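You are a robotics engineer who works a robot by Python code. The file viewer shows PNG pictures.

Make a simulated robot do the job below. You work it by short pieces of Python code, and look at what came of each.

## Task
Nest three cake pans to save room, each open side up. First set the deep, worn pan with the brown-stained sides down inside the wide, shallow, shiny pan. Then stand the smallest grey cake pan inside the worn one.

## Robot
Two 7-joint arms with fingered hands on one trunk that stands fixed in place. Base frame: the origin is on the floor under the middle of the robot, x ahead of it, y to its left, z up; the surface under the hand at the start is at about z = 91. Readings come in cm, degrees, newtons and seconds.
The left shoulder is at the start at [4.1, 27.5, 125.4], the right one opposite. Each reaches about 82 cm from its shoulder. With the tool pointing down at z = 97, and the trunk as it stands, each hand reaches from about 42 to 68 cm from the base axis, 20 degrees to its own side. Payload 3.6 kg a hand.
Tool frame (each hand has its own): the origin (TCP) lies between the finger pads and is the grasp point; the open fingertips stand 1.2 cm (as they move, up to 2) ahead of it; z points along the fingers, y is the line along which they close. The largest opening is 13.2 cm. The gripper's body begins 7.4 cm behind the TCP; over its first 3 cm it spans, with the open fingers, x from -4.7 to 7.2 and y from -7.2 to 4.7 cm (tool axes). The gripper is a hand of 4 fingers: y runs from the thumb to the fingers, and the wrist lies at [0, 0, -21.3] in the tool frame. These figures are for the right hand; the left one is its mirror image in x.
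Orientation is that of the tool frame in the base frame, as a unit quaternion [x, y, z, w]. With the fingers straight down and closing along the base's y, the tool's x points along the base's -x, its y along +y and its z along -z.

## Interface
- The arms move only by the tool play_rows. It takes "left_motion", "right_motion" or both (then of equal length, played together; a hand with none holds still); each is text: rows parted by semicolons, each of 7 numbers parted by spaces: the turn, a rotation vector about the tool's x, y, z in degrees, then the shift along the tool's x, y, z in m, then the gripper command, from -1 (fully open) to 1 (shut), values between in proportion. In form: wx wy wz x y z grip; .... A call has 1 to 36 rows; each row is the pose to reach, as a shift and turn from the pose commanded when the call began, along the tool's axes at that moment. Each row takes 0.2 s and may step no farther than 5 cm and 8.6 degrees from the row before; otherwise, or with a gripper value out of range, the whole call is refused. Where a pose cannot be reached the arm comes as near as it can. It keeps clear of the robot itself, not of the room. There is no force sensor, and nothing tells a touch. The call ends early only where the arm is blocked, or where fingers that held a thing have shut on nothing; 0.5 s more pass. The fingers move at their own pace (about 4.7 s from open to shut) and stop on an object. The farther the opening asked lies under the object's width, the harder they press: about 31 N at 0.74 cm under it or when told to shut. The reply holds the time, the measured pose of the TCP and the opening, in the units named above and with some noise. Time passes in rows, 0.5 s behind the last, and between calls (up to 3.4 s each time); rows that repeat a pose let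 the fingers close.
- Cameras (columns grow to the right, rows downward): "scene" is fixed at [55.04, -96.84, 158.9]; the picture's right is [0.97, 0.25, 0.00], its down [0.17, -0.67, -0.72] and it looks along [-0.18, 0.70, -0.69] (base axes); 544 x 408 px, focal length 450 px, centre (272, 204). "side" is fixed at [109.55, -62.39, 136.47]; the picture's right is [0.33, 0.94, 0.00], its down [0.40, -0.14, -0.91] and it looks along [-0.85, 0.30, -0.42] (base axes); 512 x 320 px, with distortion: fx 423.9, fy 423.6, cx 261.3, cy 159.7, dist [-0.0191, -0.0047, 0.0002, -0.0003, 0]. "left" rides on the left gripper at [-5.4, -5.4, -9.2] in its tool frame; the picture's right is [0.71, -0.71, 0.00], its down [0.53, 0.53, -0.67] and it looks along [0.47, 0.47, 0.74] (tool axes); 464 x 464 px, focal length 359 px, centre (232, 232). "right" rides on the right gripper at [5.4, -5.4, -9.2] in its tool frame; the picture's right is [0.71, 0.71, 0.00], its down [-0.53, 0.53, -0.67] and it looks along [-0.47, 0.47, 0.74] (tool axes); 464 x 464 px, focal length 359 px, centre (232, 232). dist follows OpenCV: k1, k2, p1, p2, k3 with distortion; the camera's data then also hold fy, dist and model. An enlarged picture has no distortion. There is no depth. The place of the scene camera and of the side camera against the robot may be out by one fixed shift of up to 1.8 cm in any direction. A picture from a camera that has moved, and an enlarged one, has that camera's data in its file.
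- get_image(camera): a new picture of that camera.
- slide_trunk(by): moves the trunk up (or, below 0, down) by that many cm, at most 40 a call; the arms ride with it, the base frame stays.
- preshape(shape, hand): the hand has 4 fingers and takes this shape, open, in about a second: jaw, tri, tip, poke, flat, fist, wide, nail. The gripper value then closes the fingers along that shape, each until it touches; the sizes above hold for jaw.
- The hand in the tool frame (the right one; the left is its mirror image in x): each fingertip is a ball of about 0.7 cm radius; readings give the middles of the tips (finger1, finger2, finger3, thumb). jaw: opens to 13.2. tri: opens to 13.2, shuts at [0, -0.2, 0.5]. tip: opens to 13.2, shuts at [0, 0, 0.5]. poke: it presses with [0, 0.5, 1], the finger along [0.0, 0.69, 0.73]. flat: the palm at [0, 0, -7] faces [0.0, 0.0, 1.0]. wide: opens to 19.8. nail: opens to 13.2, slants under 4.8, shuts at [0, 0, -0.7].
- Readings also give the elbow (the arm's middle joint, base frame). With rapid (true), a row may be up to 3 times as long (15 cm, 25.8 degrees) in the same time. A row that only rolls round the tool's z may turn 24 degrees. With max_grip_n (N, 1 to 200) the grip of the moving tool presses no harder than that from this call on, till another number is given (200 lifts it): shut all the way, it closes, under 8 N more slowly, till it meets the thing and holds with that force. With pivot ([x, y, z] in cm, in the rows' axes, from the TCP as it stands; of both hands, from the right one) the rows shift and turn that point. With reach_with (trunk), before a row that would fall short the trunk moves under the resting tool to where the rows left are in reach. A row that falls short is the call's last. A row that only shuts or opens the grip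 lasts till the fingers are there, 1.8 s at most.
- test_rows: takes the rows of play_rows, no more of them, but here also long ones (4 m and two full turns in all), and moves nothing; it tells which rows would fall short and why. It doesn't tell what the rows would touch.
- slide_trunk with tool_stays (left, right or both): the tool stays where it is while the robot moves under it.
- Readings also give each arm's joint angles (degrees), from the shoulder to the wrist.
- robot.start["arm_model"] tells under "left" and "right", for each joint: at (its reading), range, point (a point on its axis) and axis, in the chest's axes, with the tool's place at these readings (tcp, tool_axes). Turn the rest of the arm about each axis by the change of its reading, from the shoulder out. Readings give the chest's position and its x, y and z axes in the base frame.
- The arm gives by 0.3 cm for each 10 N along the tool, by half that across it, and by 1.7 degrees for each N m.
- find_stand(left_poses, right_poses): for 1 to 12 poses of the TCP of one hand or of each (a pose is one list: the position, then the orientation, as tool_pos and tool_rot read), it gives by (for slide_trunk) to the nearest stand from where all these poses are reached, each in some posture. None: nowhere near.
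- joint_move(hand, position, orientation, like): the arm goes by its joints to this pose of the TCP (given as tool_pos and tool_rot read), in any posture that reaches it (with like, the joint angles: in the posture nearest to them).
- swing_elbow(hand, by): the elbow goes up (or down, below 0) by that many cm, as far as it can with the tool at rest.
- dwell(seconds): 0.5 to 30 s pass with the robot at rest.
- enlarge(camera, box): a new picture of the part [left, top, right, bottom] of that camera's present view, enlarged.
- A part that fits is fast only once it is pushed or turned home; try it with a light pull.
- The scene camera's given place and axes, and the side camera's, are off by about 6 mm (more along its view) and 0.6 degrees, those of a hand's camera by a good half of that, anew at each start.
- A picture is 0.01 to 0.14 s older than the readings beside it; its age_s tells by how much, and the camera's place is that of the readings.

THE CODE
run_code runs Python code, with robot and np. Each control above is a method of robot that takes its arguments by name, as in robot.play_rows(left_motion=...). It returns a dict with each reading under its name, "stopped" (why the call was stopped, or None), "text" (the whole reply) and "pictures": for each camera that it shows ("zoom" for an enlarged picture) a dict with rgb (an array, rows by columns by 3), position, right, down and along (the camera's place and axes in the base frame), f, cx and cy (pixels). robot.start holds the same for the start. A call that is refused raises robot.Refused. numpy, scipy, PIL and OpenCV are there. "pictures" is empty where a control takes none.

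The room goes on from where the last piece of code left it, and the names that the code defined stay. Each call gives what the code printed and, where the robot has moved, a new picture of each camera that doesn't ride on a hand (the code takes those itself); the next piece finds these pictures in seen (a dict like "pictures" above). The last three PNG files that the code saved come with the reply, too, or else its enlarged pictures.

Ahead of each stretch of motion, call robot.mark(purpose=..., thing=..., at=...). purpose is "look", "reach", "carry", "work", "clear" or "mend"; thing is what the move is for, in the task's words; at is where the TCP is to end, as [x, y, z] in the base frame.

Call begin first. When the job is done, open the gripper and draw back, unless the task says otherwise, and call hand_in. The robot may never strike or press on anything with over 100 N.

Request:
begin()

```text
The code runs in /workdir/runs/start0.
time_s: 0.0
left_tool_pos: [34.95, -6.02, 118.04]
left_tool_rot: [0.0, 1.0, 0.001, -0.001]
left_grip_width: 13.2
left_shape: jaw
left_fingertips: [[-7.31, -0.03, 0.48], [-0.02, 7.32, 0.48], [7.28, -0.01, 0.37], [0.02, -7.3, 0.46]]
left_joint angles: [109.4, 19.3, -67.2, 86.9, -71.6, 96.0, 2.5]
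left_elbow: [33.38, 22.77, 135.86]
right_tool_pos: [34.56, -38.44, 114.83]
right_tool_rot: [-0.001, 1.0, 0.0, -0.001]
right_grip_width: 13.18
right_shape: jaw
right_fingertips: [[7.15, 0.02, 0.51], [-0.02, 7.22, 0.52], [-7.26, -0.02, 0.45], [0.02, -7.3, 0.47]]
right_joint angles: [60.0, 92.9, -37.2, 121.2, -71.5, 101.1, 137.2]
right_elbow: [13.34, -57.06, 130.0]
trunk travel left (down, up): [-50.4, 17.1]
chest position: [0.33, -0.12, 122.76]
chest axes: [[0.9999, 0.0002, -0.0102], [-0.0002, 1.0, 0.0001], [0.0102, -0.0001, 0.9999]]
at 0 s; pictures: scene, side
```

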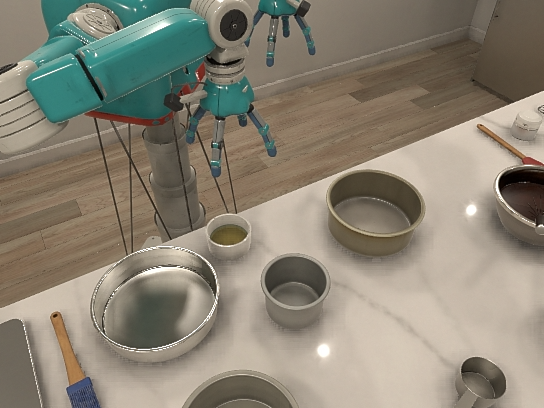

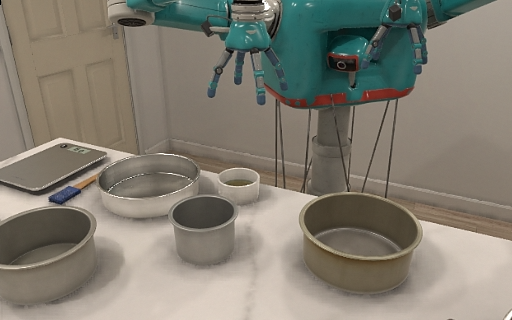

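```python
import json
print({k:v for k,v in robot.start.items() if k not in ('pictures','text')})
from PIL import Image
pics={}
for c in ['scene','side','left','right']:
    r=robot.get_image(camera=c)
    p=r['pictures'][c]; pics[c]=p
    print(c,{k:v for k,v in p.items() if k!='rgb'})
Image.fromarray(np.hstack([pics['left']['rgb'],pics['right']['rgb']])).save('h.png')
Image.fromarray(pics['scene']['rgb']).resize((1632,1224),Image.BICUBIC).save('s.png')
Image.fromarray(pics['side']['rgb']).resize((1536,960),Image.BICUBIC).save('d.png')
```

```text
{'stopped': None, 'time_s': 0.0, 'left_tool_pos': [34.95, -6.02, 118.04], 'left_tool_rot': [0.0, 1.0, 0.001, -0.001], 'left_grip_width': 13.2, 'left_shape': 'jaw', 'left_fingertips': [[-7.31, -0.03, 0.48], [-0.02, 7.32, 0.48], [7.28, -0.01, 0.37], [0.02, -7.3, 0.46]], 'left_joint angles': [109.4, 19.3, -67.2, 86.9, -71.6, 96.0, 2.5], 'left_elbow': [33.38, 22.77, 135.86], 'right_tool_pos': [34.56, -38.44, 114.83], 'right_tool_rot': [-0.001, 1.0, 0.0, -0.001], 'right_grip_width': 13.18, 'right_shape': 'jaw', 'right_fingertips': [[7.15, 0.02, 0.51], [-0.02, 7.22, 0.52], [-7.26, -0.02, 0.45], [0.02, -7.3, 0.47]], 'right_joint angles': [60.0, 92.9, -37.2, 121.2, -71.5, 101.1, 137.2], 'right_elbow': [13.34, -57.06, 130.0], 'trunk travel left (down, up)': [-50.4, 17.1], 'chest position': [0.33, -0.12, 122.76], 'chest axes': [[0.9999, 0.0002, -0.0102], [-0.0002, 1.0, 0.0001], [0.0102, -0.0001, 0.9999]], 'arm_model': {'left': {'at': [109.35, 19.29, -67.24, 86.89, -71.63, 96.03, 2.54], 'range': [[-66.0, 170.0], [-23.0, 147.0], [-147.0, 147.0], [2.0, 144.0], [-164.0, 164.0], [-115.0, 115.0], [-172.0, 172.0]], 'point': [[1.9, 21.47, 0.15], [3.8, 27.48, 2.71], [12.62, 26.89, 5.78], [32.93, 22.63, 13.19], [35.27, 13.45, 15.1], [34.39, -6.01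, 17.15], [34.45, -6.01, 11.65]], 'axis': [[0.0002, -0.9554, -0.2955], [-0.3321, -0.2788, 0.9011], [-0.9426, 0.0627, -0.3279], [0.3197, -0.1136, -0.9407], [0.045, 0.9935, -0.1047], [0.999, -0.0442, 0.0099], [-0.0099, 0.0001, 1.0]], 'slides': [False, False, False, False, False, False, False], 'tcp': [34.6, -6.01, -4.14], 'tool_axes': [[-1.0, -0.0001, -0.0099], [-0.0001, 1.0, -0.0001], [0.0099, -0.0001, -1.0]]}, 'right': {'at': [59.96, 92.89, -37.23, 121.18, -71.53, 101.08, 137.19], 'range': [[-66.0, 170.0], [-23.0, 147.0], [-147.0, 147.0], [2.0, 144.0], [-164.0, 164.0], [-115.0, 115.0], [-172.0, 172.0]], 'point': [[1.9, -21.45, 0.15], [3.64, -27.96, 1.11], [5.64, -36.96, 2.69], [12.95, -57.22, 7.34], [20.98, -52.59, 10.1], [33.99, -38.48, 14.0], [34.04, -38.48, 8.5]], 'axis': [[-0.0002, -0.9553, 0.2956], [-0.5, -0.2559, -0.8274], [0.2137, -0.9623, 0.1684], [-0.3656, 0.0811, 0.9272], [0.6644, 0.7204, 0.199], [-0.7341, 0.679, -0.0071], [0.0099, 0.0003, -1.0]], 'slides': [False, False, False, False, False, False, False], 'tcp': [34.2, -38.48, -7.29], 'tool_axes': [[-1.0, -0.0009, -0.0099], [-0.0009, 1.0, 0.0003], [0.0099, 0.0003, -1.0]]}}}
scene {'position': array([ 55.04, -96.84, 158.9 ]), 'right': array([0.9685, 0.2489, 0.    ]), 'down': array([ 0.1717, -0.668 , -0.7241]), 'along': array([-0.1802,  0.7013, -0.6897]), 'f': 449.8, 'cx': 272.0, 'cy': 204.0, 'age_s': 0.031}
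side {'position': array([109.55, -62.39, 136.47]), 'right': array([0.3321, 0.9433, 0.    ]), 'down': array([ 0.3997, -0.1407, -0.9058]), 'along': array([-0.8544,  0.3008, -0.4237]), 'f': 423.9, 'cx': 261.3, 'cy': 159.7, 'fy': 423.6, 'dist': array([-0.0191, -0.0047,  0.0002, -0.0003,  0.    ]), 'model': 'radial', 'age_s': 0.043}
left {'position': array([ 40.39, -11.53, 127.19]), 'right': array([-0.706 , -0.7082,  0.    ]), 'down': array([-0.5267,  0.5249,  0.6686]), 'along': array([-0.4736,  0.472 , -0.7436]), 'f': 358.6, 'cx': 232.0, 'cy': 232.0, 'age_s': 0.019}
right {'position': array([ 29.2 , -43.9 , 124.21]), 'right': array([-0.7077,  0.7065,  0.0017]), 'down': array([0.5268, 0.5262, 0.6675]), 'along': array([ 0.4707,  0.4733, -0.7446]), 'f': 358.6, 'cx': 232.0, 'cy': 232.0, 'age_s': 0.038}
at 0 s; pictures: h.png, s.png, d.png
```

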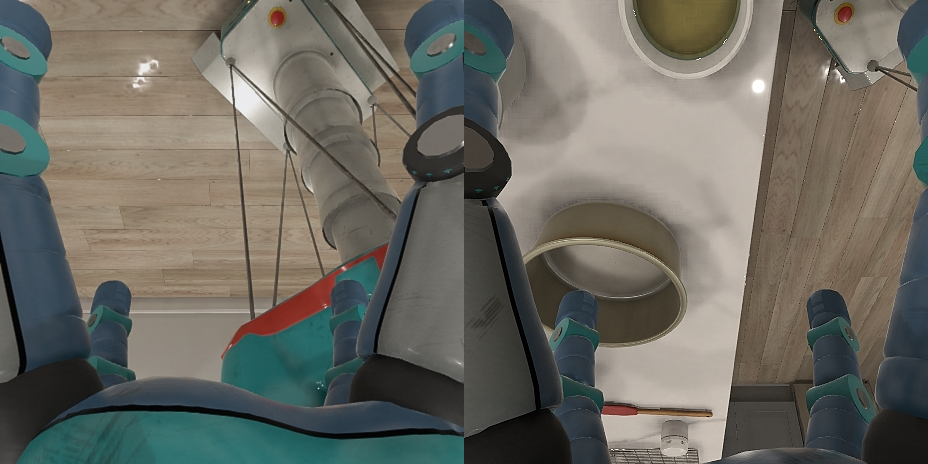

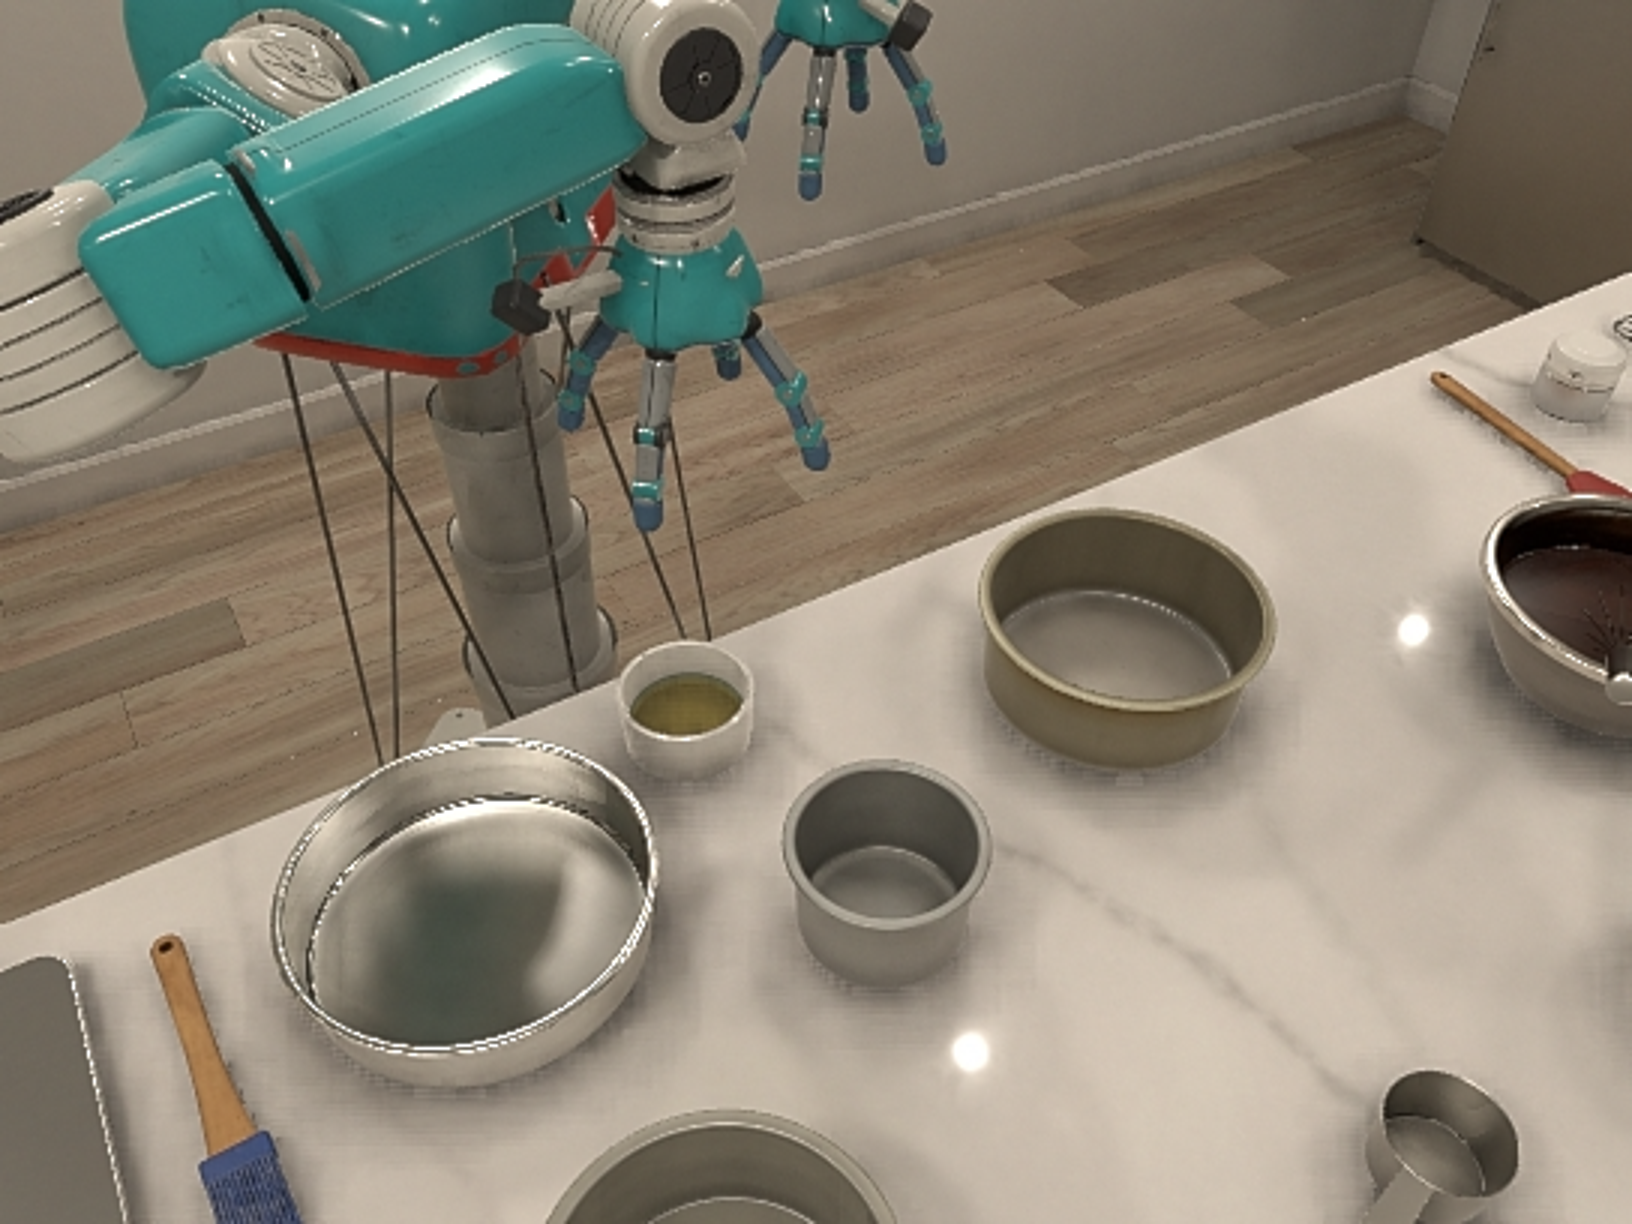

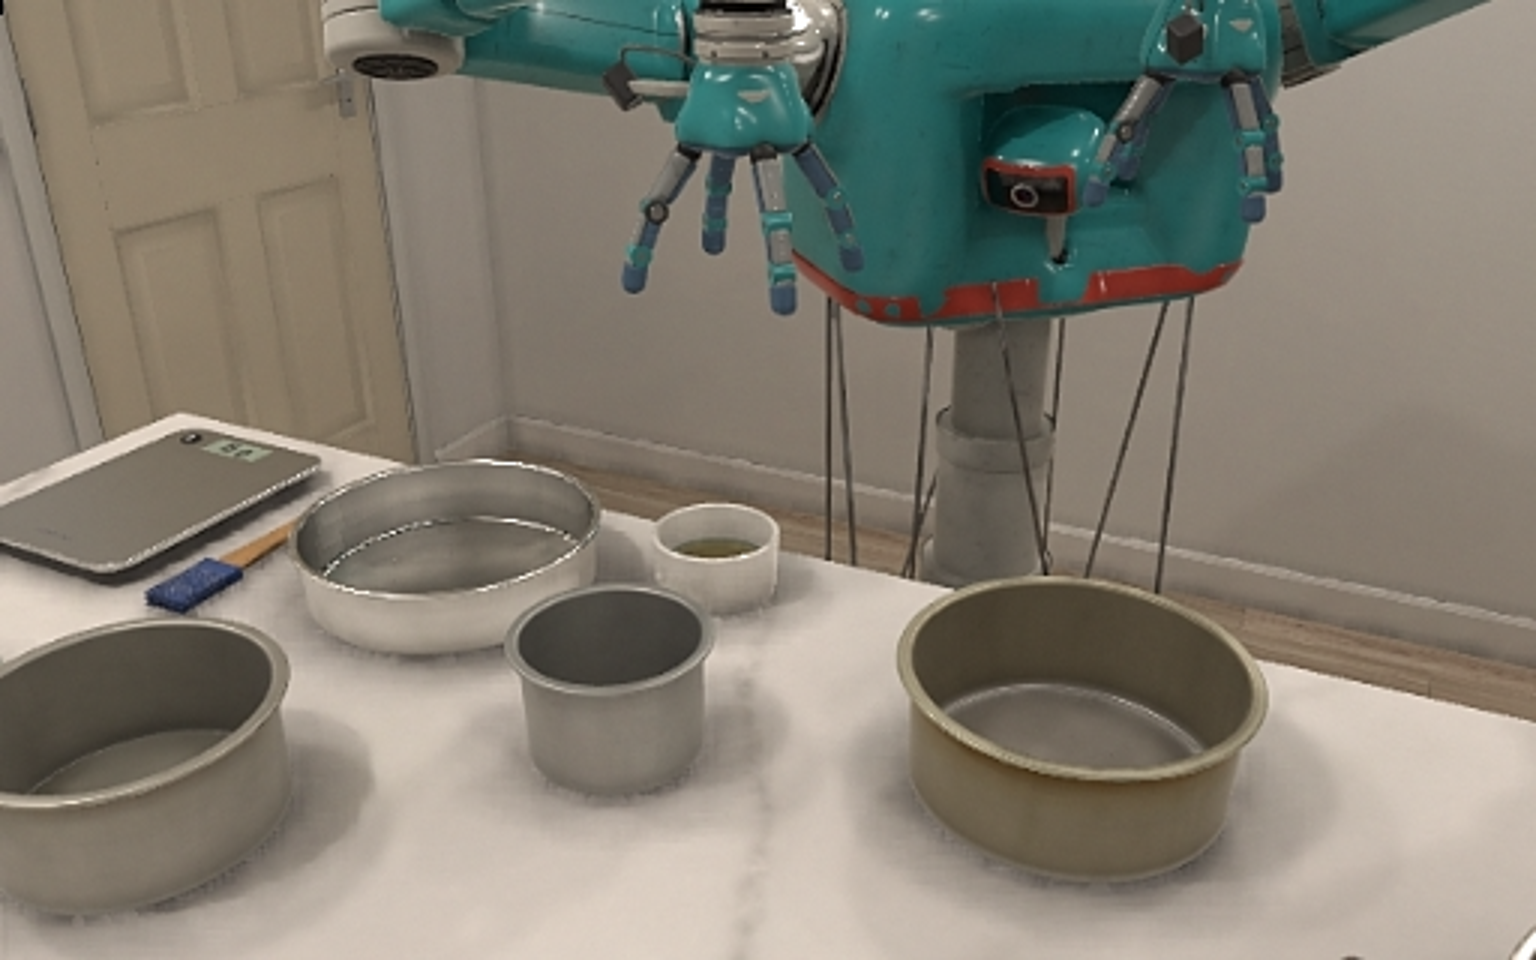

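```python
Z={}
def zoom(name,cam,box):
    r=robot.enlarge(camera=cam,box=box)
    p=r['pictures']['zoom']; Z[name]=p
    print(name,p['rgb'].shape,{k:v for k,v in p.items() if k!='rgb'})
    Image.fromarray(p['rgb']).save(name+'.png')
    return p
zoom('w_s','scene',[315,155,435,275])
zoom('w_d','side',[290,175,435,305])
zoom('w_r','right',[40,180,240,380])
```

```text
w_s (408, 544, 3) {'position': array([ 55.04, -96.84, 158.9 ]), 'right': array([0.9685, 0.2489, 0.    ]), 'down': array([ 0.1717, -0.668 , -0.7241]), 'along': array([-0.1802,  0.7013, -0.6897]), 'f': 1529.5, 'cx': -78.2, 'cy': 166.6, 'age_s': 0.031}
w_d (320, 512, 3) {'position': array([109.55, -62.39, 136.47]), 'right': array([0.3321, 0.9433, 0.    ]), 'down': array([ 0.3997, -0.1407, -0.9058]), 'along': array([-0.8544,  0.3008, -0.4237]), 'f': 1035.5, 'cx': 7.4, 'cy': -37.4, 'age_s': 0.043}
w_r (464, 464, 3) {'position': array([ 29.2 , -43.9 , 124.21]), 'right': array([-0.7077,  0.7065,  0.0017]), 'down': array([0.5268, 0.5262, 0.6675]), 'along': array([ 0.4707,  0.4733, -0.7446]), 'f': 831.9, 'cx': 445.4, 'cy': 120.6, 'age_s': 0.038}
at 0 s; pictures: w_s.png, w_d.png, w_r.png
```

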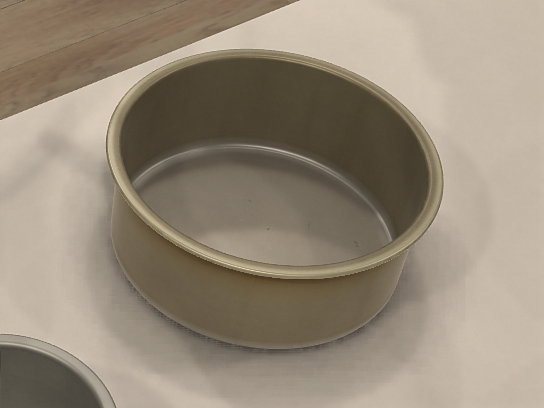

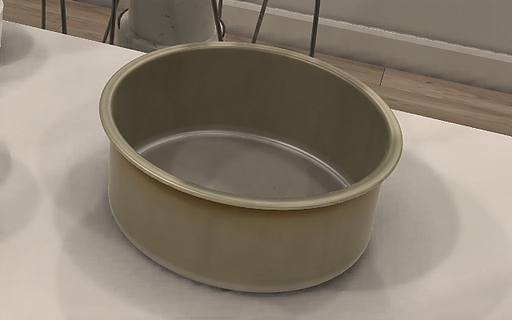

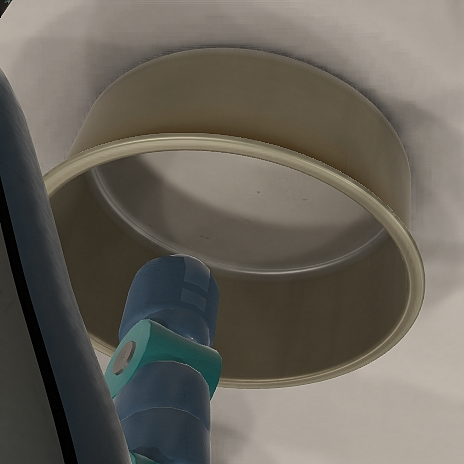

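```python
zoom('s_s','scene',[80,238,230,370])
zoom('s_d','side',[85,145,215,225])
zoom('f_s','scene',[170,0,330,190])
```

```text
s_s (408, 544, 3) {'position': array([ 55.04, -96.84, 158.9 ]), 'right': array([0.9685, 0.2489, 0.    ]), 'down': array([ 0.1717, -0.668 , -0.7241]), 'along': array([-0.1802,  0.7013, -0.6897]), 'f': 1390.4, 'cx': 633.6, 'cy': -105.1, 'age_s': 0.031}
s_d (320, 512, 3) {'position': array([109.55, -62.39, 136.47]), 'right': array([0.3321, 0.9433, 0.    ]), 'down': array([ 0.3997, -0.1407, -0.9058]), 'along': array([-0.8544,  0.3008, -0.4237]), 'f': 1662.1, 'cx': 693.5, 'cy': 60.4, 'age_s': 0.043}
f_s (408, 544, 3) {'position': array([ 55.04, -96.84, 158.9 ]), 'right': array([0.9685, 0.2489, 0.    ]), 'down': array([ 0.1717, -0.668 , -0.7241]), 'along': array([-0.1802,  0.7013, -0.6897]), 'f': 966.0, 'cx': 319.2, 'cy': 438.1, 'age_s': 0.031}
at 0 s; pictures: s_s.png, s_d.png, f_s.png
```

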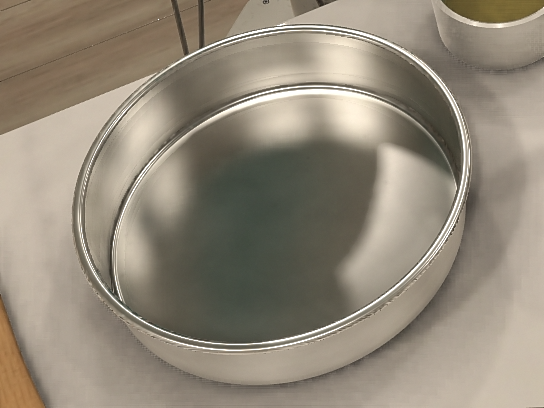

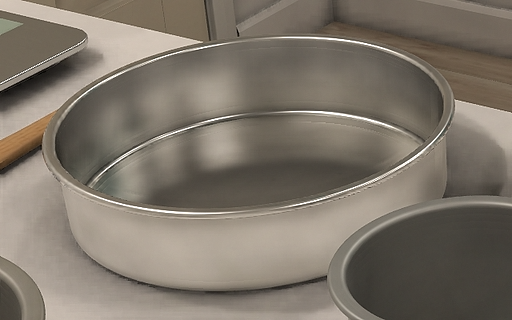

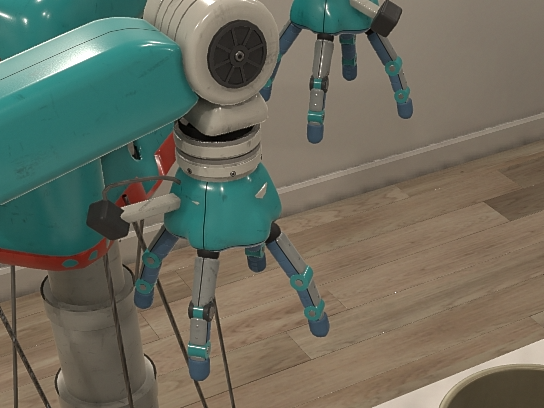

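```python
zoom('g_s','scene',[245,245,345,335])
zoom('g_d','side',[150,185,260,270])
zoom('f_d','side',[190,0,440,120])
```

```text
g_s (408, 544, 3) {'position': array([ 55.04, -96.84, 158.9 ]), 'right': array([0.9685, 0.2489, 0.    ]), 'down': array([ 0.1717, -0.668 , -0.7241]), 'along': array([-0.1802,  0.7013, -0.6897]), 'f': 2039.3, 'cx': 167.7, 'cy': -185.9, 'age_s': 0.031}
g_d (320, 512, 3) {'position': array([109.55, -62.39, 136.47]), 'right': array([0.3321, 0.9433, 0.    ]), 'down': array([ 0.3997, -0.1407, -0.9058]), 'along': array([-0.8544,  0.3008, -0.4237]), 'f': 1590.9, 'cx': 467.7, 'cy': -95.2, 'age_s': 0.043}
f_d (320, 512, 3) {'position': array([109.55, -62.39, 136.47]), 'right': array([0.3321, 0.9433, 0.    ]), 'down': array([ 0.3997, -0.1407, -0.9058]), 'along': array([-0.8544,  0.3008, -0.4237]), 'f': 863.0, 'cx': 145.4, 'cy': 336.0, 'age_s': 0.043}
at 0 s; pictures: g_s.png, g_d.png, f_d.png
```

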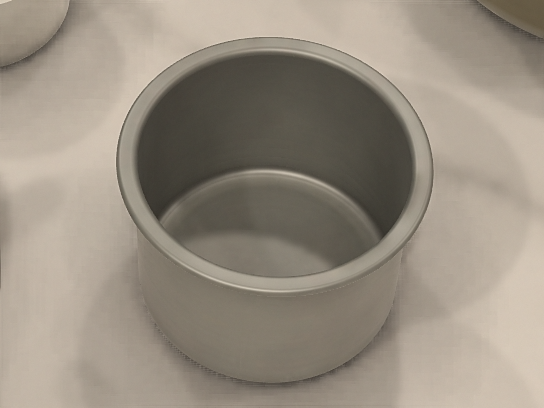

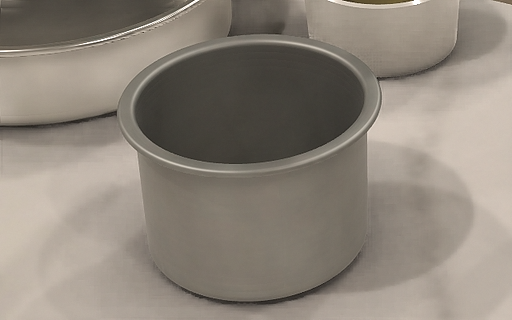

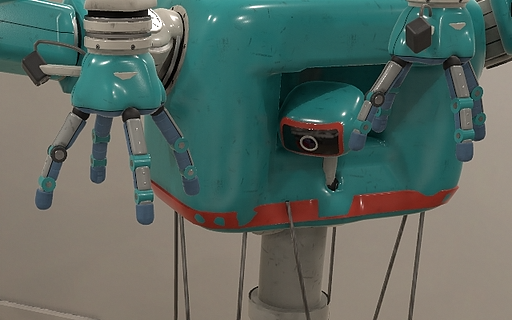

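```python
from scipy.spatial.transform import Rotation as R
from scipy.optimize import least_squares
def proj(p,X,off=np.zeros(3)):
    d=np.atleast_2d(X)-(p['position']+off)
    z=d@p['along']
    return np.stack([p['cx']+p['f']*(d@p['right'])/z,p['cy']+p['f']*(d@p['down'])/z],1)
def ray(p,uv):
    uv=np.atleast_2d(np.array(uv,float))
    return p['along']+((uv[:,0]-p['cx'])/p['f'])[:,None]*p['right']+((uv[:,1]-p['cy'])/p['f'])[:,None]*p['down']
def onz(p,uv,z,off=np.zeros(3)):
    d=ray(p,uv); o=p['position']+off
    return o+d*((z-o[2])/d[:,2])[:,None]
S=robot.start
def tips(r,h):
    return np.array(r[h+'_tool_pos'])+R.from_quat(r[h+'_tool_rot']).apply(np.array(r[h+'_fingertips']))
for n in ['f_s','f_d']:
    for h in ['right','left']:
        print(n,h,proj(Z[n],tips(S,h)).round(1).tolist())
rim={'w':{'w_s':[(107,148),(131,88),(180,58),(240,49),(320,60),(390,97),(432,142),(443,185),(425,230),(370,267),(295,279),(220,265),(160,234),(121,192)],
 'w_d':[(99,105),(120,69),(170,47),(225,42),(300,53),(360,82),(393,113),(403,143),(385,180),(340,202),(280,210),(210,199),(150,174),(112,141)],
 'w_r':[(45,176),(100,144),(180,133),(260,143),(340,171),(400,218),(425,275),(410,332),(350,372),(270,388)]},
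 's':{'s_s':[(72,215),(90,152),(135,94),(200,50),(260,28),(310,24),(380,37),(440,77),(468,130),(470,175),(447,240),(390,300),(320,339),(240,353),(170,341),(110,306),(80,260)],
 's_d':[(42,145),(60,108),(120,69),(200,44),(290,35),(370,43),(430,65),(455,100),(440,142),(380,180),(290,209),(200,217),(120,207),(62,180)]},
 'g':{'g_s':[(117,160),(135,104),(190,55),(270,37),(350,54),(408,100),(433,170),(415,230),(360,277),(280,295),(200,277),(140,228)],
 'g_d':[(118,110),(140,72),(190,46),(260,34),(330,44),(370,68),(382,98),(360,135),(310,163),(240,175),(170,165),(130,140)]}}
base={'w':{'w_s':[(126,273),(160,311),(220,340),(280,349),(340,338),(380,312)],'w_d':[(120,226),(160,263),(210,285),(265,293),(320,283),(358,260)],'w_r':[(100,98),(150,62),(220,47),(290,58),(350,86),(395,132)]},
's':{'s_s':[(160,358),(200,377),(260,385),(330,371),(400,331),(445,279)],'s_d':[(80,246),(120,274),(170,287),(230,290),(300,281)]},
'g':{'g_s':[(160,330),(200,364),(270,383),(330,371),(375,336)],'g_d':[(160,268),(200,294),(250,301),(310,290),(350,264)]}}
def fitc(obs,offs,x0):
    def f(x):
        o=[]
        for n,uv in obs.items():
            P=onz(Z[n],uv,x[2],offs.get(n[-1],np.zeros(3)))
            o+=list(np.hypot(P[:,0]-x[0],P[:,1]-x[1])-x[3])
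        return o
    s=least_squares(f,x0); return s.x.round(2),np.std(s.fun).round(2)
for k in 'wsg':
    print(k,'rim',fitc(rim[k],{},[45,-35,98,8]),'base',fitc(base[k],{},list(fitc(rim[k],{},[45,-35,98,8])[0][:2])+[91,8]))
```

```text
f_s right [[165.2, 293.4], [277.2, 257.3], [341.8, 320.3], [221.3, 363.8]]
f_s left [[423.7, 101.8], [366.9, 64.1], [280.3, 84.6], [333.2, 125.9]]
f_d right [[98.8, 175.3], [192.3, 187.2], [146.5, 215.2], [44.2, 200.8]]
f_d left [[467.7, 151.0], [480.7, 130.4], [381.7, 120.9], [359.9, 140.4]]
w rim (array([ 59.75, -28.19,  98.19,   9.74]), np.float64(0.86)) base (array([ 59.99, -28.4 ,  90.8 ,   8.53]), np.float64(0.64))
s rim (array([ 24.79, -58.19,  95.05,  10.81]), np.float64(0.13)) base (array([ 24.65, -58.16,  90.2 ,  10.07]), np.float64(0.03))
g rim (array([ 79.24, -51.85, 142.81,  42.23]), np.float64(0.9)) base (array([ 24633.14, -67106.85,    137.81,  71387.98]), np.float64(0.22))
at 0 s; pictures: none, as the robot has not moved
```

```python
tipobs={'f_s':{'right':[(144,298),(257,263),(319,326),(199,369)],'left':[(405,110),(350,72),None,(315,134)]},
'f_d':{'right':[(98,174.5),(191,187),(145,214),(43.5,200)],'left':[(465,152),(478,131),(379,122),(357,141)]}}
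def camadj(p,dp,dr):
    q=dict(p); Rm=R.from_rotvec(np.radians(dr))
    q['position']=p['position']+dp
    for k in ['right','down','along']: q[k]=Rm.apply(p[k])
    return q
def unpack(x):
    sh=x[:3]
    C={'s':(sh+x[3:6],x[6:9]),'d':(sh+x[9:12],x[12:15]),'r':(x[15:18],x[18:21])}
    zt=x[21]
    P={k:x[22+5*i:27+5*i] for i,k in enumerate('wsg')}
    return C,zt,P
def circres(p,uv,c,z,r):
    th=np.linspace(0,2*np.pi,721)
    Q=proj(p,np.stack([c[0]+r*np.cos(th),c[1]+r*np.sin(th),0*th+z],1))
    out=[]
    for u in np.array(uv,float):
        i=np.argmin(np.linalg.norm(Q[:-1]-u,axis=1)); t=Q[i+1]-Q[i]; t/=np.linalg.norm(t)
        d=u-Q[i]; out.append(t[0]*d[1]-t[1]*d[0])
    return np.array(out)
def F(x):
    C,zt,P=unpack(x); o=[]
    for n,hs in tipobs.items():
        p=camadj(Z[n],*C[n[-1]])
        for h,l in hs.items():
            q=proj(p,tips(S,h))
            for a,b in zip(q,l):
                if b: o+=list((a-b)/1.2)
    for k in 'wsg':
        for n,uv in rim[k].items(): o+=list(circres(camadj(Z[n],*C[n[-1]]),uv,P[k][:2],P[k][2],P[k][3])/2)
        for n,uv in base[k].items(): o+=list(circres(camadj(Z[n],*C[n[-1]]),uv,P[k][:2],zt+0.2,P[k][4])/2.5)
    o+=list(x[:3]/1.0)+list(x[3:6]/0.4)+list(x[6:9]/0.4)+list(x[9:12]/0.4)+list(x[12:15]/0.4)+list(x[15:18]/0.22)+list(x[18:21]/0.22)+[(zt-91)/0.6]
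    return np.array(o)
x0=np.r_[np.zeros(21),91,59,-29,98,9.7,8.6,25,-58,95.5,10.8,10,47.5,-51,98,5.8,5]
sol=least_squares(F,x0)
C,zt,P=unpack(sol.x)
print(np.std(sol.fun),{k:(a.round(2),b.round(2)) for k,(a,b) in C.items()},zt,{k:v.round(2) for k,v in P.items()})
cov=np.linalg.inv(sol.jac.T@sol.jac); print(np.sqrt(np.diag(cov))[21:].round(2))
ps=camadj(pics['scene'],*C['s'])
for nm,uv,z in [('ramekin',(229,230),96),('edgeA',(0,308),zt),('edgeB',(544,91),zt),('biggrey far',(241,370),98.5),('brush',(56,314),92),('brush2',(80,390),92),('bowl',(495,188),100)]:
    print(nm,onz(ps,uv,z).round(1))
```

```text
0.4578560657231399 {'s': (array([ 1.52, -0.23,  0.83]), array([ 0.2 , -0.34, -0.02])), 'd': (array([ 0.49, -0.14,  0.17]), array([ 0.21, -0.12,  0.  ])), 'r': (array([ 0.3 ,  0.07, -0.41]), array([-0.22,  0.14, -0.04]))} 90.9327506961018 {'w': array([ 60.59, -28.01,  98.31,   9.83,   8.85]), 's': array([ 26.65, -58.16,  95.69,  10.74,  10.11]), 'g': array([ 49.36, -51.32,  98.38,   5.86,   5.02])}
[0.12 0.1  0.1  0.1  0.04 0.08 0.12 0.11 0.11 0.04 0.1  0.1  0.09 0.1
 0.03 0.07]
ramekin [[ 34.  -41.1  96. ]]
edgeA [[ -1.1 -65.1  90.9]]
edgeB [[106.7  42.9  90.9]]
biggrey far [[ 45.2 -68.8  98.5]]
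brush [[ 10.  -64.2  92. ]]
brush2 [[ 21.3 -75.   92. ]]
bowl [[ 83.6 -20.  100. ]]
at 0 s; pictures: none, as the robot has not moved
```

```python
def rows_to(cmd_pos,cmd_rot,poses):
    R0=R.from_quat(cmd_rot); out=[]
    for p,q,g in poses:
        w=np.degrees((R0.inv()*R.from_quat(q)).as_rotvec())
        s=R0.inv().apply(np.array(p)-cmd_pos)/100
        out.append(' '.join(f'{v:.3f}' for v in w)+' '+' '.join(f'{v:.5f}' for v in s)+f' {g:.4f}')
    return '; '.join(out)
def yawq(a): return (R.from_euler('z',a,degrees=True)*R.from_quat([0,1,0,0])).as_quat()
cp=np.array(S['right_tool_pos']); cq=np.array(S['right_tool_rot'])
for a in [0,-30,30]:
    q=yawq(a)
    ps_=[([60.6,-28,103],q,0),([60.6,-28,94],q,0),([60.6,-28,106],q,0),([26.65,-58.2,106],q,0),([26.65,-58.2,94],q,0),([26.65,-58.2,104],q,0),([49.4,-51.3,104],q,0),([49.4,-51.3,96],q,0)]
    print(a,robot.test_rows(right_motion=rows_to(cp,cq,ps_))['text'])
zoom('f2','side',[195,10,295,110])
zoom('f3','scene',[175,75,285,185])
```

```text
0 every row is in reach
right fingertips at the last pose, as now bent (base frame): [[42.1, -51.3, 95.7], [49.3, -44.2, 95.7], [56.5, -51.4, 95.7], [49.3, -58.7, 95.7]]
-30 every row is in reach
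right fingertips at the last pose, as now bent (base frame): [[43.0, -47.7, 95.7], [52.9, -45.1, 95.7], [55.5, -55.0, 95.7], [45.6, -57.7, 95.7]]
30 every row is in reach
right fingertips at the last pose, as now bent (base frame): [[43.0, -54.9, 95.7], [45.7, -45.1, 95.7], [55.5, -47.8, 95.7], [52.9, -57.7, 95.7]]
f2 (320, 512, 3) {'position': array([109.55, -62.39, 136.47]), 'right': array([0.3321, 0.9433, 0.    ]), 'down': array([ 0.3997, -0.1407, -0.9058]), 'along': array([-0.8544,  0.3008, -0.4237]), 'f': 1350.3, 'cx': 307.8, 'cy': 478.5, 'age_s': 0.043}
f3 (408, 544, 3) {'position': array([ 55.04, -96.84, 158.9 ]), 'right': array([0.9685, 0.2489, 0.    ]), 'down': array([ 0.1717, -0.668 , -0.7241]), 'along': array([-0.1802,  0.7013, -0.6897]), 'f': 1668.5, 'cx': 427.8, 'cy': 478.5, 'age_s': 0.031}
at 0 s; pictures: scene, side, f2.png, f3.png
```

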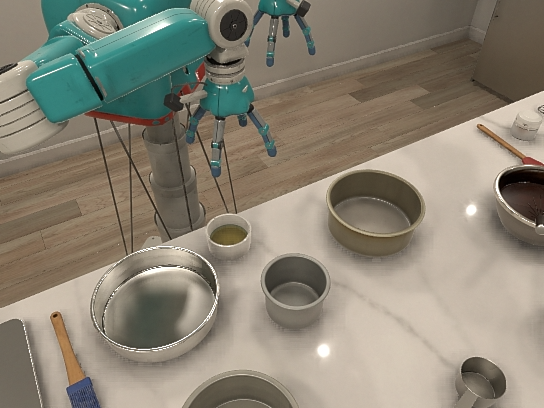

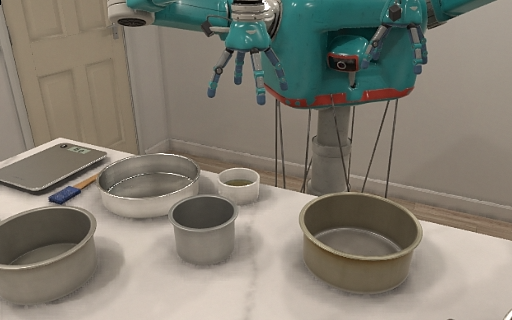

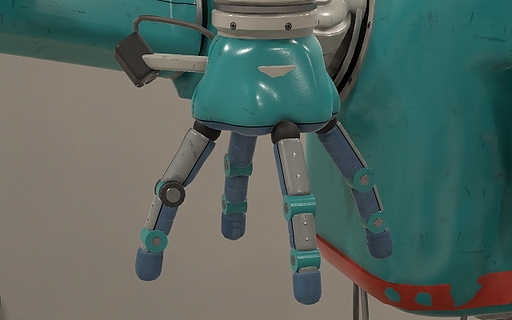

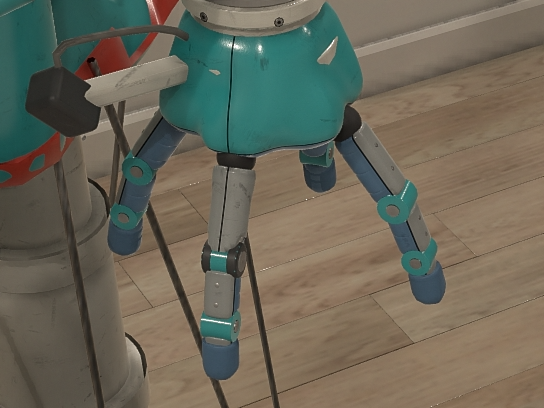

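```python
robot.mark(purpose='reach',thing='deep worn pan',at=[60.6,-28.0,95.0])
r=robot.preshape(shape='wide',hand='right')
print(r['text'])
zoom('f2','side',[175,10,315,110])
zoom('f3','scene',[155,75,305,195])
```

```text
time_s: 0.9
left_tool_pos: [34.94, -6.05, 118.0]
left_tool_rot: [0.0, 1.0, 0.001, -0.001]
left_grip_width: 13.2
left_shape: jaw
left_fingertips: [[-7.31, -0.03, 0.48], [-0.02, 7.32, 0.48], [7.28, -0.01, 0.37], [0.02, -7.3, 0.46]]
left_joint angles: [109.3, 19.2, -67.3, 86.8, -71.6, 96.0, 2.5]
left_elbow: [33.36, 22.76, 135.49]
right_tool_pos: [34.55, -38.48, 114.8]
right_tool_rot: [-0.001, 1.0, 0.0, -0.001]
right_grip_width: 19.43
right_shape: wide
right_fingertips: [[10.36, 0.02, -1.71], [-0.04, 10.39, -1.7], [-10.37, -0.12, -1.67], [-0.02, -10.42, -1.8]]
right_joint angles: [59.9, 92.9, -37.2, 121.2, -71.5, 101.0, 137.1]
right_elbow: [13.34, -57.06, 130.0]
trunk travel left (down, up): [-50.4, 17.1]
chest position: [0.33, -0.12, 122.76]
chest axes: [[0.9999, 0.0002, -0.0102], [-0.0002, 1.0, 0.0001], [0.0102, -0.0001, 0.9999]]
f2 (320, 512, 3) {'position': array([109.55, -62.39, 136.47]), 'right': array([0.3321, 0.9433, 0.    ]), 'down': array([ 0.3997, -0.1407, -0.9058]), 'along': array([-0.8544,  0.3008, -0.4237]), 'f': 1349.2, 'cx': 307.9, 'cy': 478.3, 'age_s': 0.041}
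f3 (408, 544, 3) {'position': array([ 55.04, -96.84, 158.9 ]), 'right': array([0.9685, 0.2489, 0.    ]), 'down': array([ 0.1717, -0.668 , -0.7241]), 'along': array([-0.1802,  0.7013, -0.6897]), 'f': 1529.5, 'cx': 414.8, 'cy': 438.6, 'age_s': 0.028}
at 1 s; pictures: scene, side, f2.png, f3.png
```

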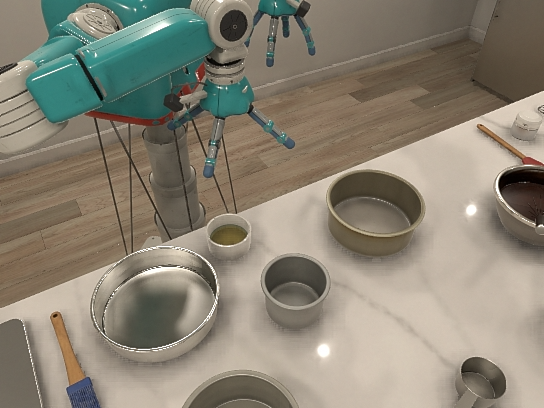

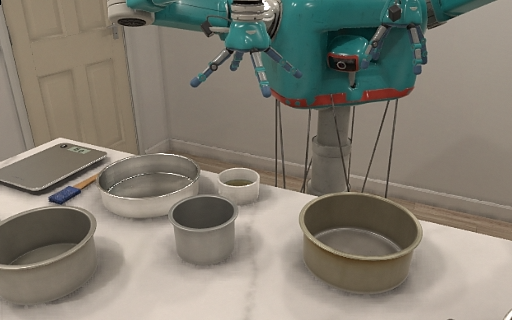

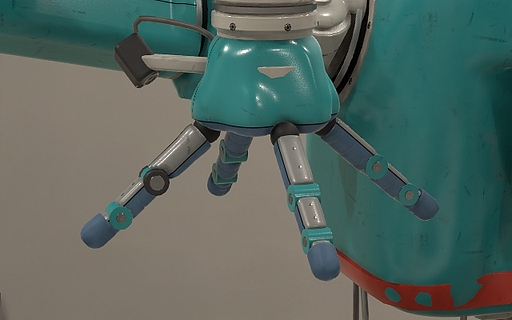

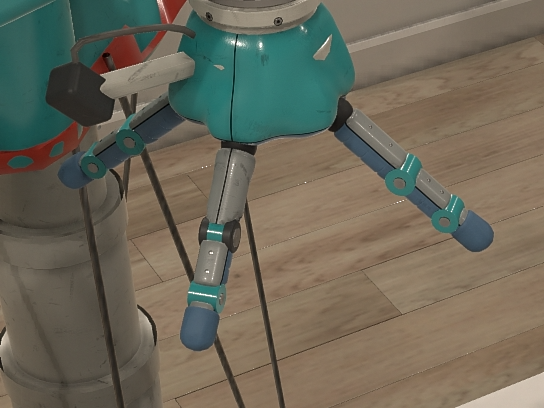

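```python
from scipy.interpolate import CubicSpline
st={'p':np.array([34.55,-38.46,114.82]),'q':np.array([0,1.,0,0]),'g':-1.0}
def gw(w,full=19.8): return 1-2*w/full
def show(r):
    print(r['stopped'],{k[6:]:r[k] for k in r if k.startswith('right_')},r['time_s'],r.get('chest position'))
    extra=[l for l in r['text'].split('\n') if not l.startswith(('left_','right_','time_s','trunk','chest'))]
    if extra: print(extra)
def play(poses,**kw):
    r=robot.play_rows(right_motion=rows_to(st['p'],st['q'],poses),**kw)
    st['p'],st['q'],st['g']=np.array(poses[-1][0],float),np.array(poses[-1][1]),poses[-1][2]
    show(r); return r
def path(way,n,g=None,blend=4.0,gfrac=1.0):
    W=[st['p']]+[np.array(w,float) for w in way]
    pts=[W[0]]
    for i in range(1,len(W)-1):
        a,b,c=W[i-1],W[i],W[i+1]
        d1=min(blend,np.linalg.norm(b-a)*0.49); d2=min(blend,np.linalg.norm(c-b)*0.49)
        A=b+(a-b)/np.linalg.norm(a-b)*d1; B=b+(c-b)/np.linalg.norm(c-b)*d2
        for t in np.linspace(0,1,15): pts.append((1-t)**2*A+2*t*(1-t)*b+t*t*B)
    pts.append(W[-1]); pts=np.array(pts)
    s=np.r_[0,np.cumsum(np.linalg.norm(np.diff(pts,axis=0),axis=1))]
    g=st['g'] if g is None else g
    out=[]
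    for i in range(1,n+1):
        t=i/n; u=(3*t*t-2*t**3)*s[-1]
        out.append((np.array([np.interp(u,s,pts[:,k]) for k in range(3)]),st['q'],st['g']+(g-st['g'])*min(1,t/gfrac)))
    return out
robot.mark(purpose='reach',thing='deep worn pan',at=[60.6,-28.0,95.0])
r=play(path([[60.6,-28,110],[60.6,-28,102]],14,g=gw(13.0),blend=8,gfrac=0.7))
p=robot.get_image(camera='right')['pictures']['right']; Z['h1']=p
Image.fromarray(p['rgb']).resize((928,928),Image.BICUBIC).save('h.png')
zoom('a_s','scene',[305,100,455,270]); zoom('a_d','side',[280,110,445,305]); r1=r
```

```text
None {'tool_pos': [60.57, -28.07, 102.36], 'tool_rot': [0.0, 1.0, 0.0, -0.001], 'grip_width': 13.11, 'shape': 'wide', 'fingertips': [[7.29, 0.04, 0.48], [-0.05, 7.21, 0.55], [-7.26, 0.04, 0.59], [0.0, -7.13, 0.46]], 'joint angles': [79.6, 41.1, -65.6, 53.5, -94.6, 91.9, 117.4], 'elbow': [33.43, -38.56, 123.29]} 5.0 [0.36, -0.12, 122.73]
["right joints allow a turn about the tool's z of: [50.0, -290.0]"]
a_s (408, 544, 3) {'position': array([ 55.04, -96.84, 158.9 ]), 'right': array([0.9685, 0.2489, 0.    ]), 'down': array([ 0.1717, -0.668 , -0.7241]), 'along': array([-0.1802,  0.7013, -0.6897]), 'f': 1079.6, 'cx': 12.8, 'cy': 249.6, 'age_s': 0.044}
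a_d (320, 512, 3) {'position': array([109.55, -62.39, 136.47]), 'right': array([0.3321, 0.9433, 0.    ]), 'down': array([ 0.3997, -0.1407, -0.9058]), 'along': array([-0.8544,  0.3008, -0.4237]), 'f': 691.0, 'cx': 89.9, 'cy': 81.3, 'age_s': 0.023}
at 5 s; pictures: scene, side, h.png, a_s.png, a_d.png
```

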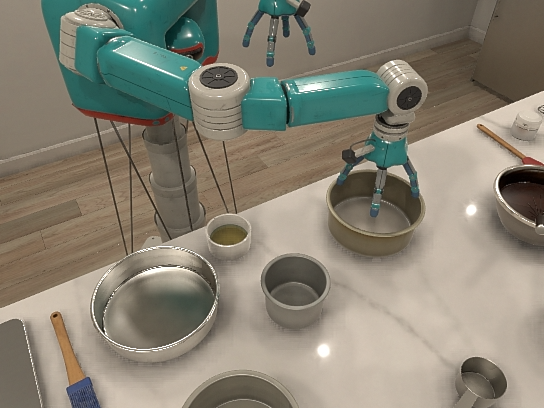

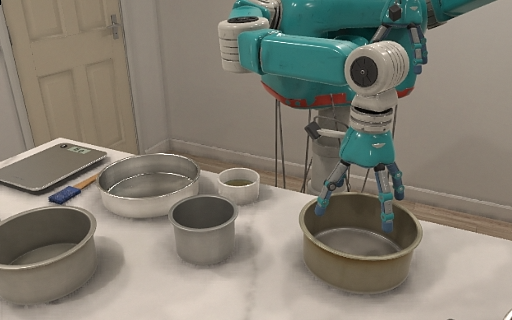

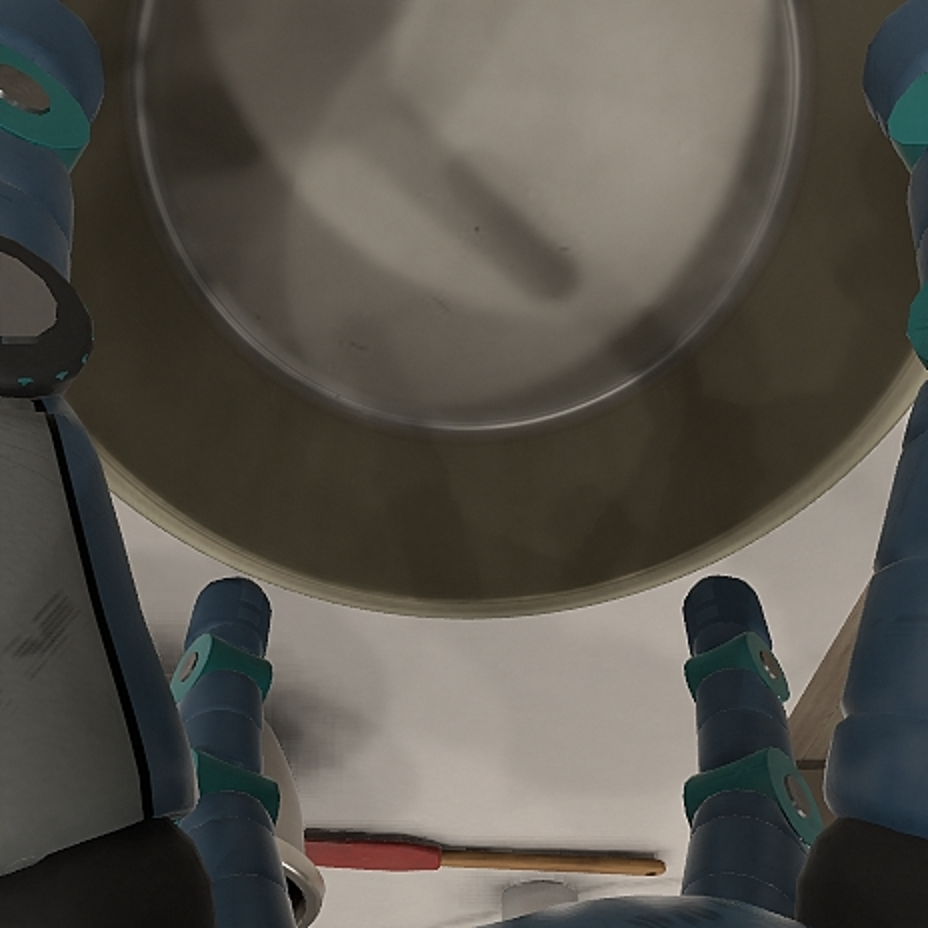

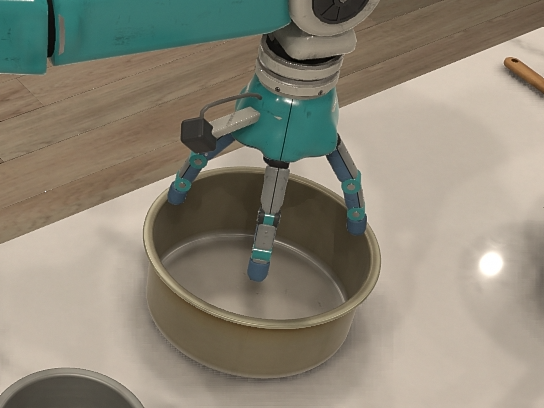

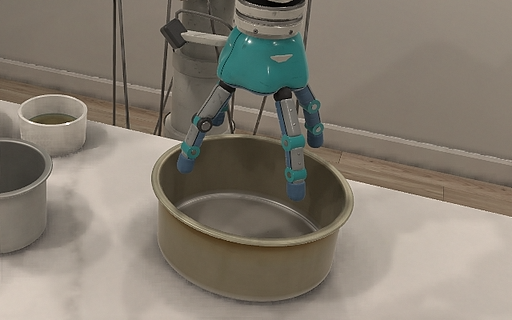

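```python
for n in ['a_s','a_d']:
    print(n,proj(camadj(Z[n],*C[n[-1]]),tips(r1,'right')).round(1).tolist())
extra_tips=[('a_s',r1,[(176.5,197),None,(357,225),(258,271)]),('a_d',r1,[None,(315,140.5),(296,191),(185,165)])]
Z['h1_r']=Z['h1']
rim['w']['h1_r']=[(u/2,v/2) for u,v in [(125,502),(200,553),(330,603),(460,618),(600,600),(740,546),(850,467),(900,415)]]
def F2(x):
    C,zt,P=unpack(x); o=list(F(x))
    for n,rr,l in extra_tips:
        q=proj(camadj(Z[n],*C[n[-1]]),tips(rr,'right'))
        for a,b in zip(q,l):
            if b: o+=list((a-b)/1.2)
    return np.array(o)
sol=least_squares(F2,sol.x); C,zt,P=unpack(sol.x)
print(np.std(sol.fun),{k:(a.round(2),b.round(2)) for k,(a,b) in C.items()},zt,{k:v.round(2) for k,v in P.items()})
# inner radii
for k,n,uv in [('w','w_s',[(120,146),(430,185)]),('w','w_d',[(111,103),(391,140)]),('s','s_s',[(84,212),(460,160)]),('s','s_d',[(55,143),(443,103)]),('g','g_s',[(136,158),(414,168)])]:
    Q=onz(camadj(Z[n],*C[n[-1]]),uv,P[k][2]); print(k,np.hypot(*(Q[:,:2]-P[k][:2]).T).round(2))
```

```text
a_s [[177.7, 194.1], [274.3, 156.5], [358.2, 225.6], [259.3, 268.8]]
a_d [[217.1, 118.1], [315.9, 140.5], [297.2, 192.9], [187.4, 164.3]]
0.5350432454026869 {'s': (array([ 1.52, -0.26,  0.98]), array([ 0.18, -0.48,  0.03])), 'd': (array([0.69, 0.05, 0.22]), array([ 0.19, -0.13,  0.15])), 'r': (array([ 0.24,  0.16, -0.56]), array([-0.09, -0.06, -0.16]))} 90.91339935369074 {'w': array([ 60.67, -27.95,  98.34,   9.86,   8.83]), 's': array([ 26.73, -58.2 ,  95.68,  10.75,  10.12]), 'g': array([ 49.44, -51.29,  98.37,   5.87,   5.03])}
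w [8.95 9.09]
w [9.07 9.06]
s [10.18 10.12]
s [10.2  10.11]
g [5.17 5.15]
at 5 s; pictures: none, as the robot has not moved
```

```python
st['p']=np.array([60.58,-28.05,102.3])
robot.mark(purpose='reach',thing='deep worn pan',at=[60.65,-27.97,94.0])
ps_=path([[60.65,-27.97,94.0]],7)
e=ps_[-1][0]
ps_+=[(e,st['q'],gw(w)) for w in (14.4,15.2,15.9)]
r=play(ps_)
p=robot.get_image(camera='right')['pictures']['right']; Z['h2']=p
Image.fromarray(p['rgb']).resize((928,928),Image.BICUBIC).save('h.png')
zoom('b_s','scene',[305,130,455,270]); zoom('b_d','side',[280,150,445,305]); r2=r
```

```text
None {'tool_pos': [60.5, -28.1, 94.07], 'tool_rot': [0.0, 1.0, 0.0, 0.002], 'grip_width': 13.88, 'shape': 'wide', 'fingertips': [[7.85, -0.04, 0.38], [-0.02, 7.77, 0.47], [-7.87, 0.01, 0.46], [-0.06, -8.04, 0.0]], 'joint angles': [73.2, 37.4, -67.7, 50.2, -97.4, 83.5, 116.0], 'elbow': [33.24, -38.04, 119.0]} 13.5 [0.34, -0.1, 122.73]
["right joints allow a turn about the tool's z of: [60.0, -280.0]"]
b_s (408, 544, 3) {'position': array([ 55.04, -96.84, 158.9 ]), 'right': array([0.9685, 0.2489, 0.    ]), 'down': array([ 0.1717, -0.668 , -0.7241]), 'along': array([-0.1802,  0.7013, -0.6897]), 'f': 1311.0, 'cx': -42.7, 'cy': 215.7, 'age_s': 0.053}
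b_d (320, 512, 3) {'position': array([109.55, -62.39, 136.47]), 'right': array([0.3321, 0.9433, 0.    ]), 'down': array([ 0.3997, -0.1407, -0.9058]), 'along': array([-0.8544,  0.3008, -0.4237]), 'f': 869.0, 'cx': 47.2, 'cy': 19.9, 'age_s': 0.031}
at 14 s; pictures: scene, side, h.png, b_s.png, b_d.png
```

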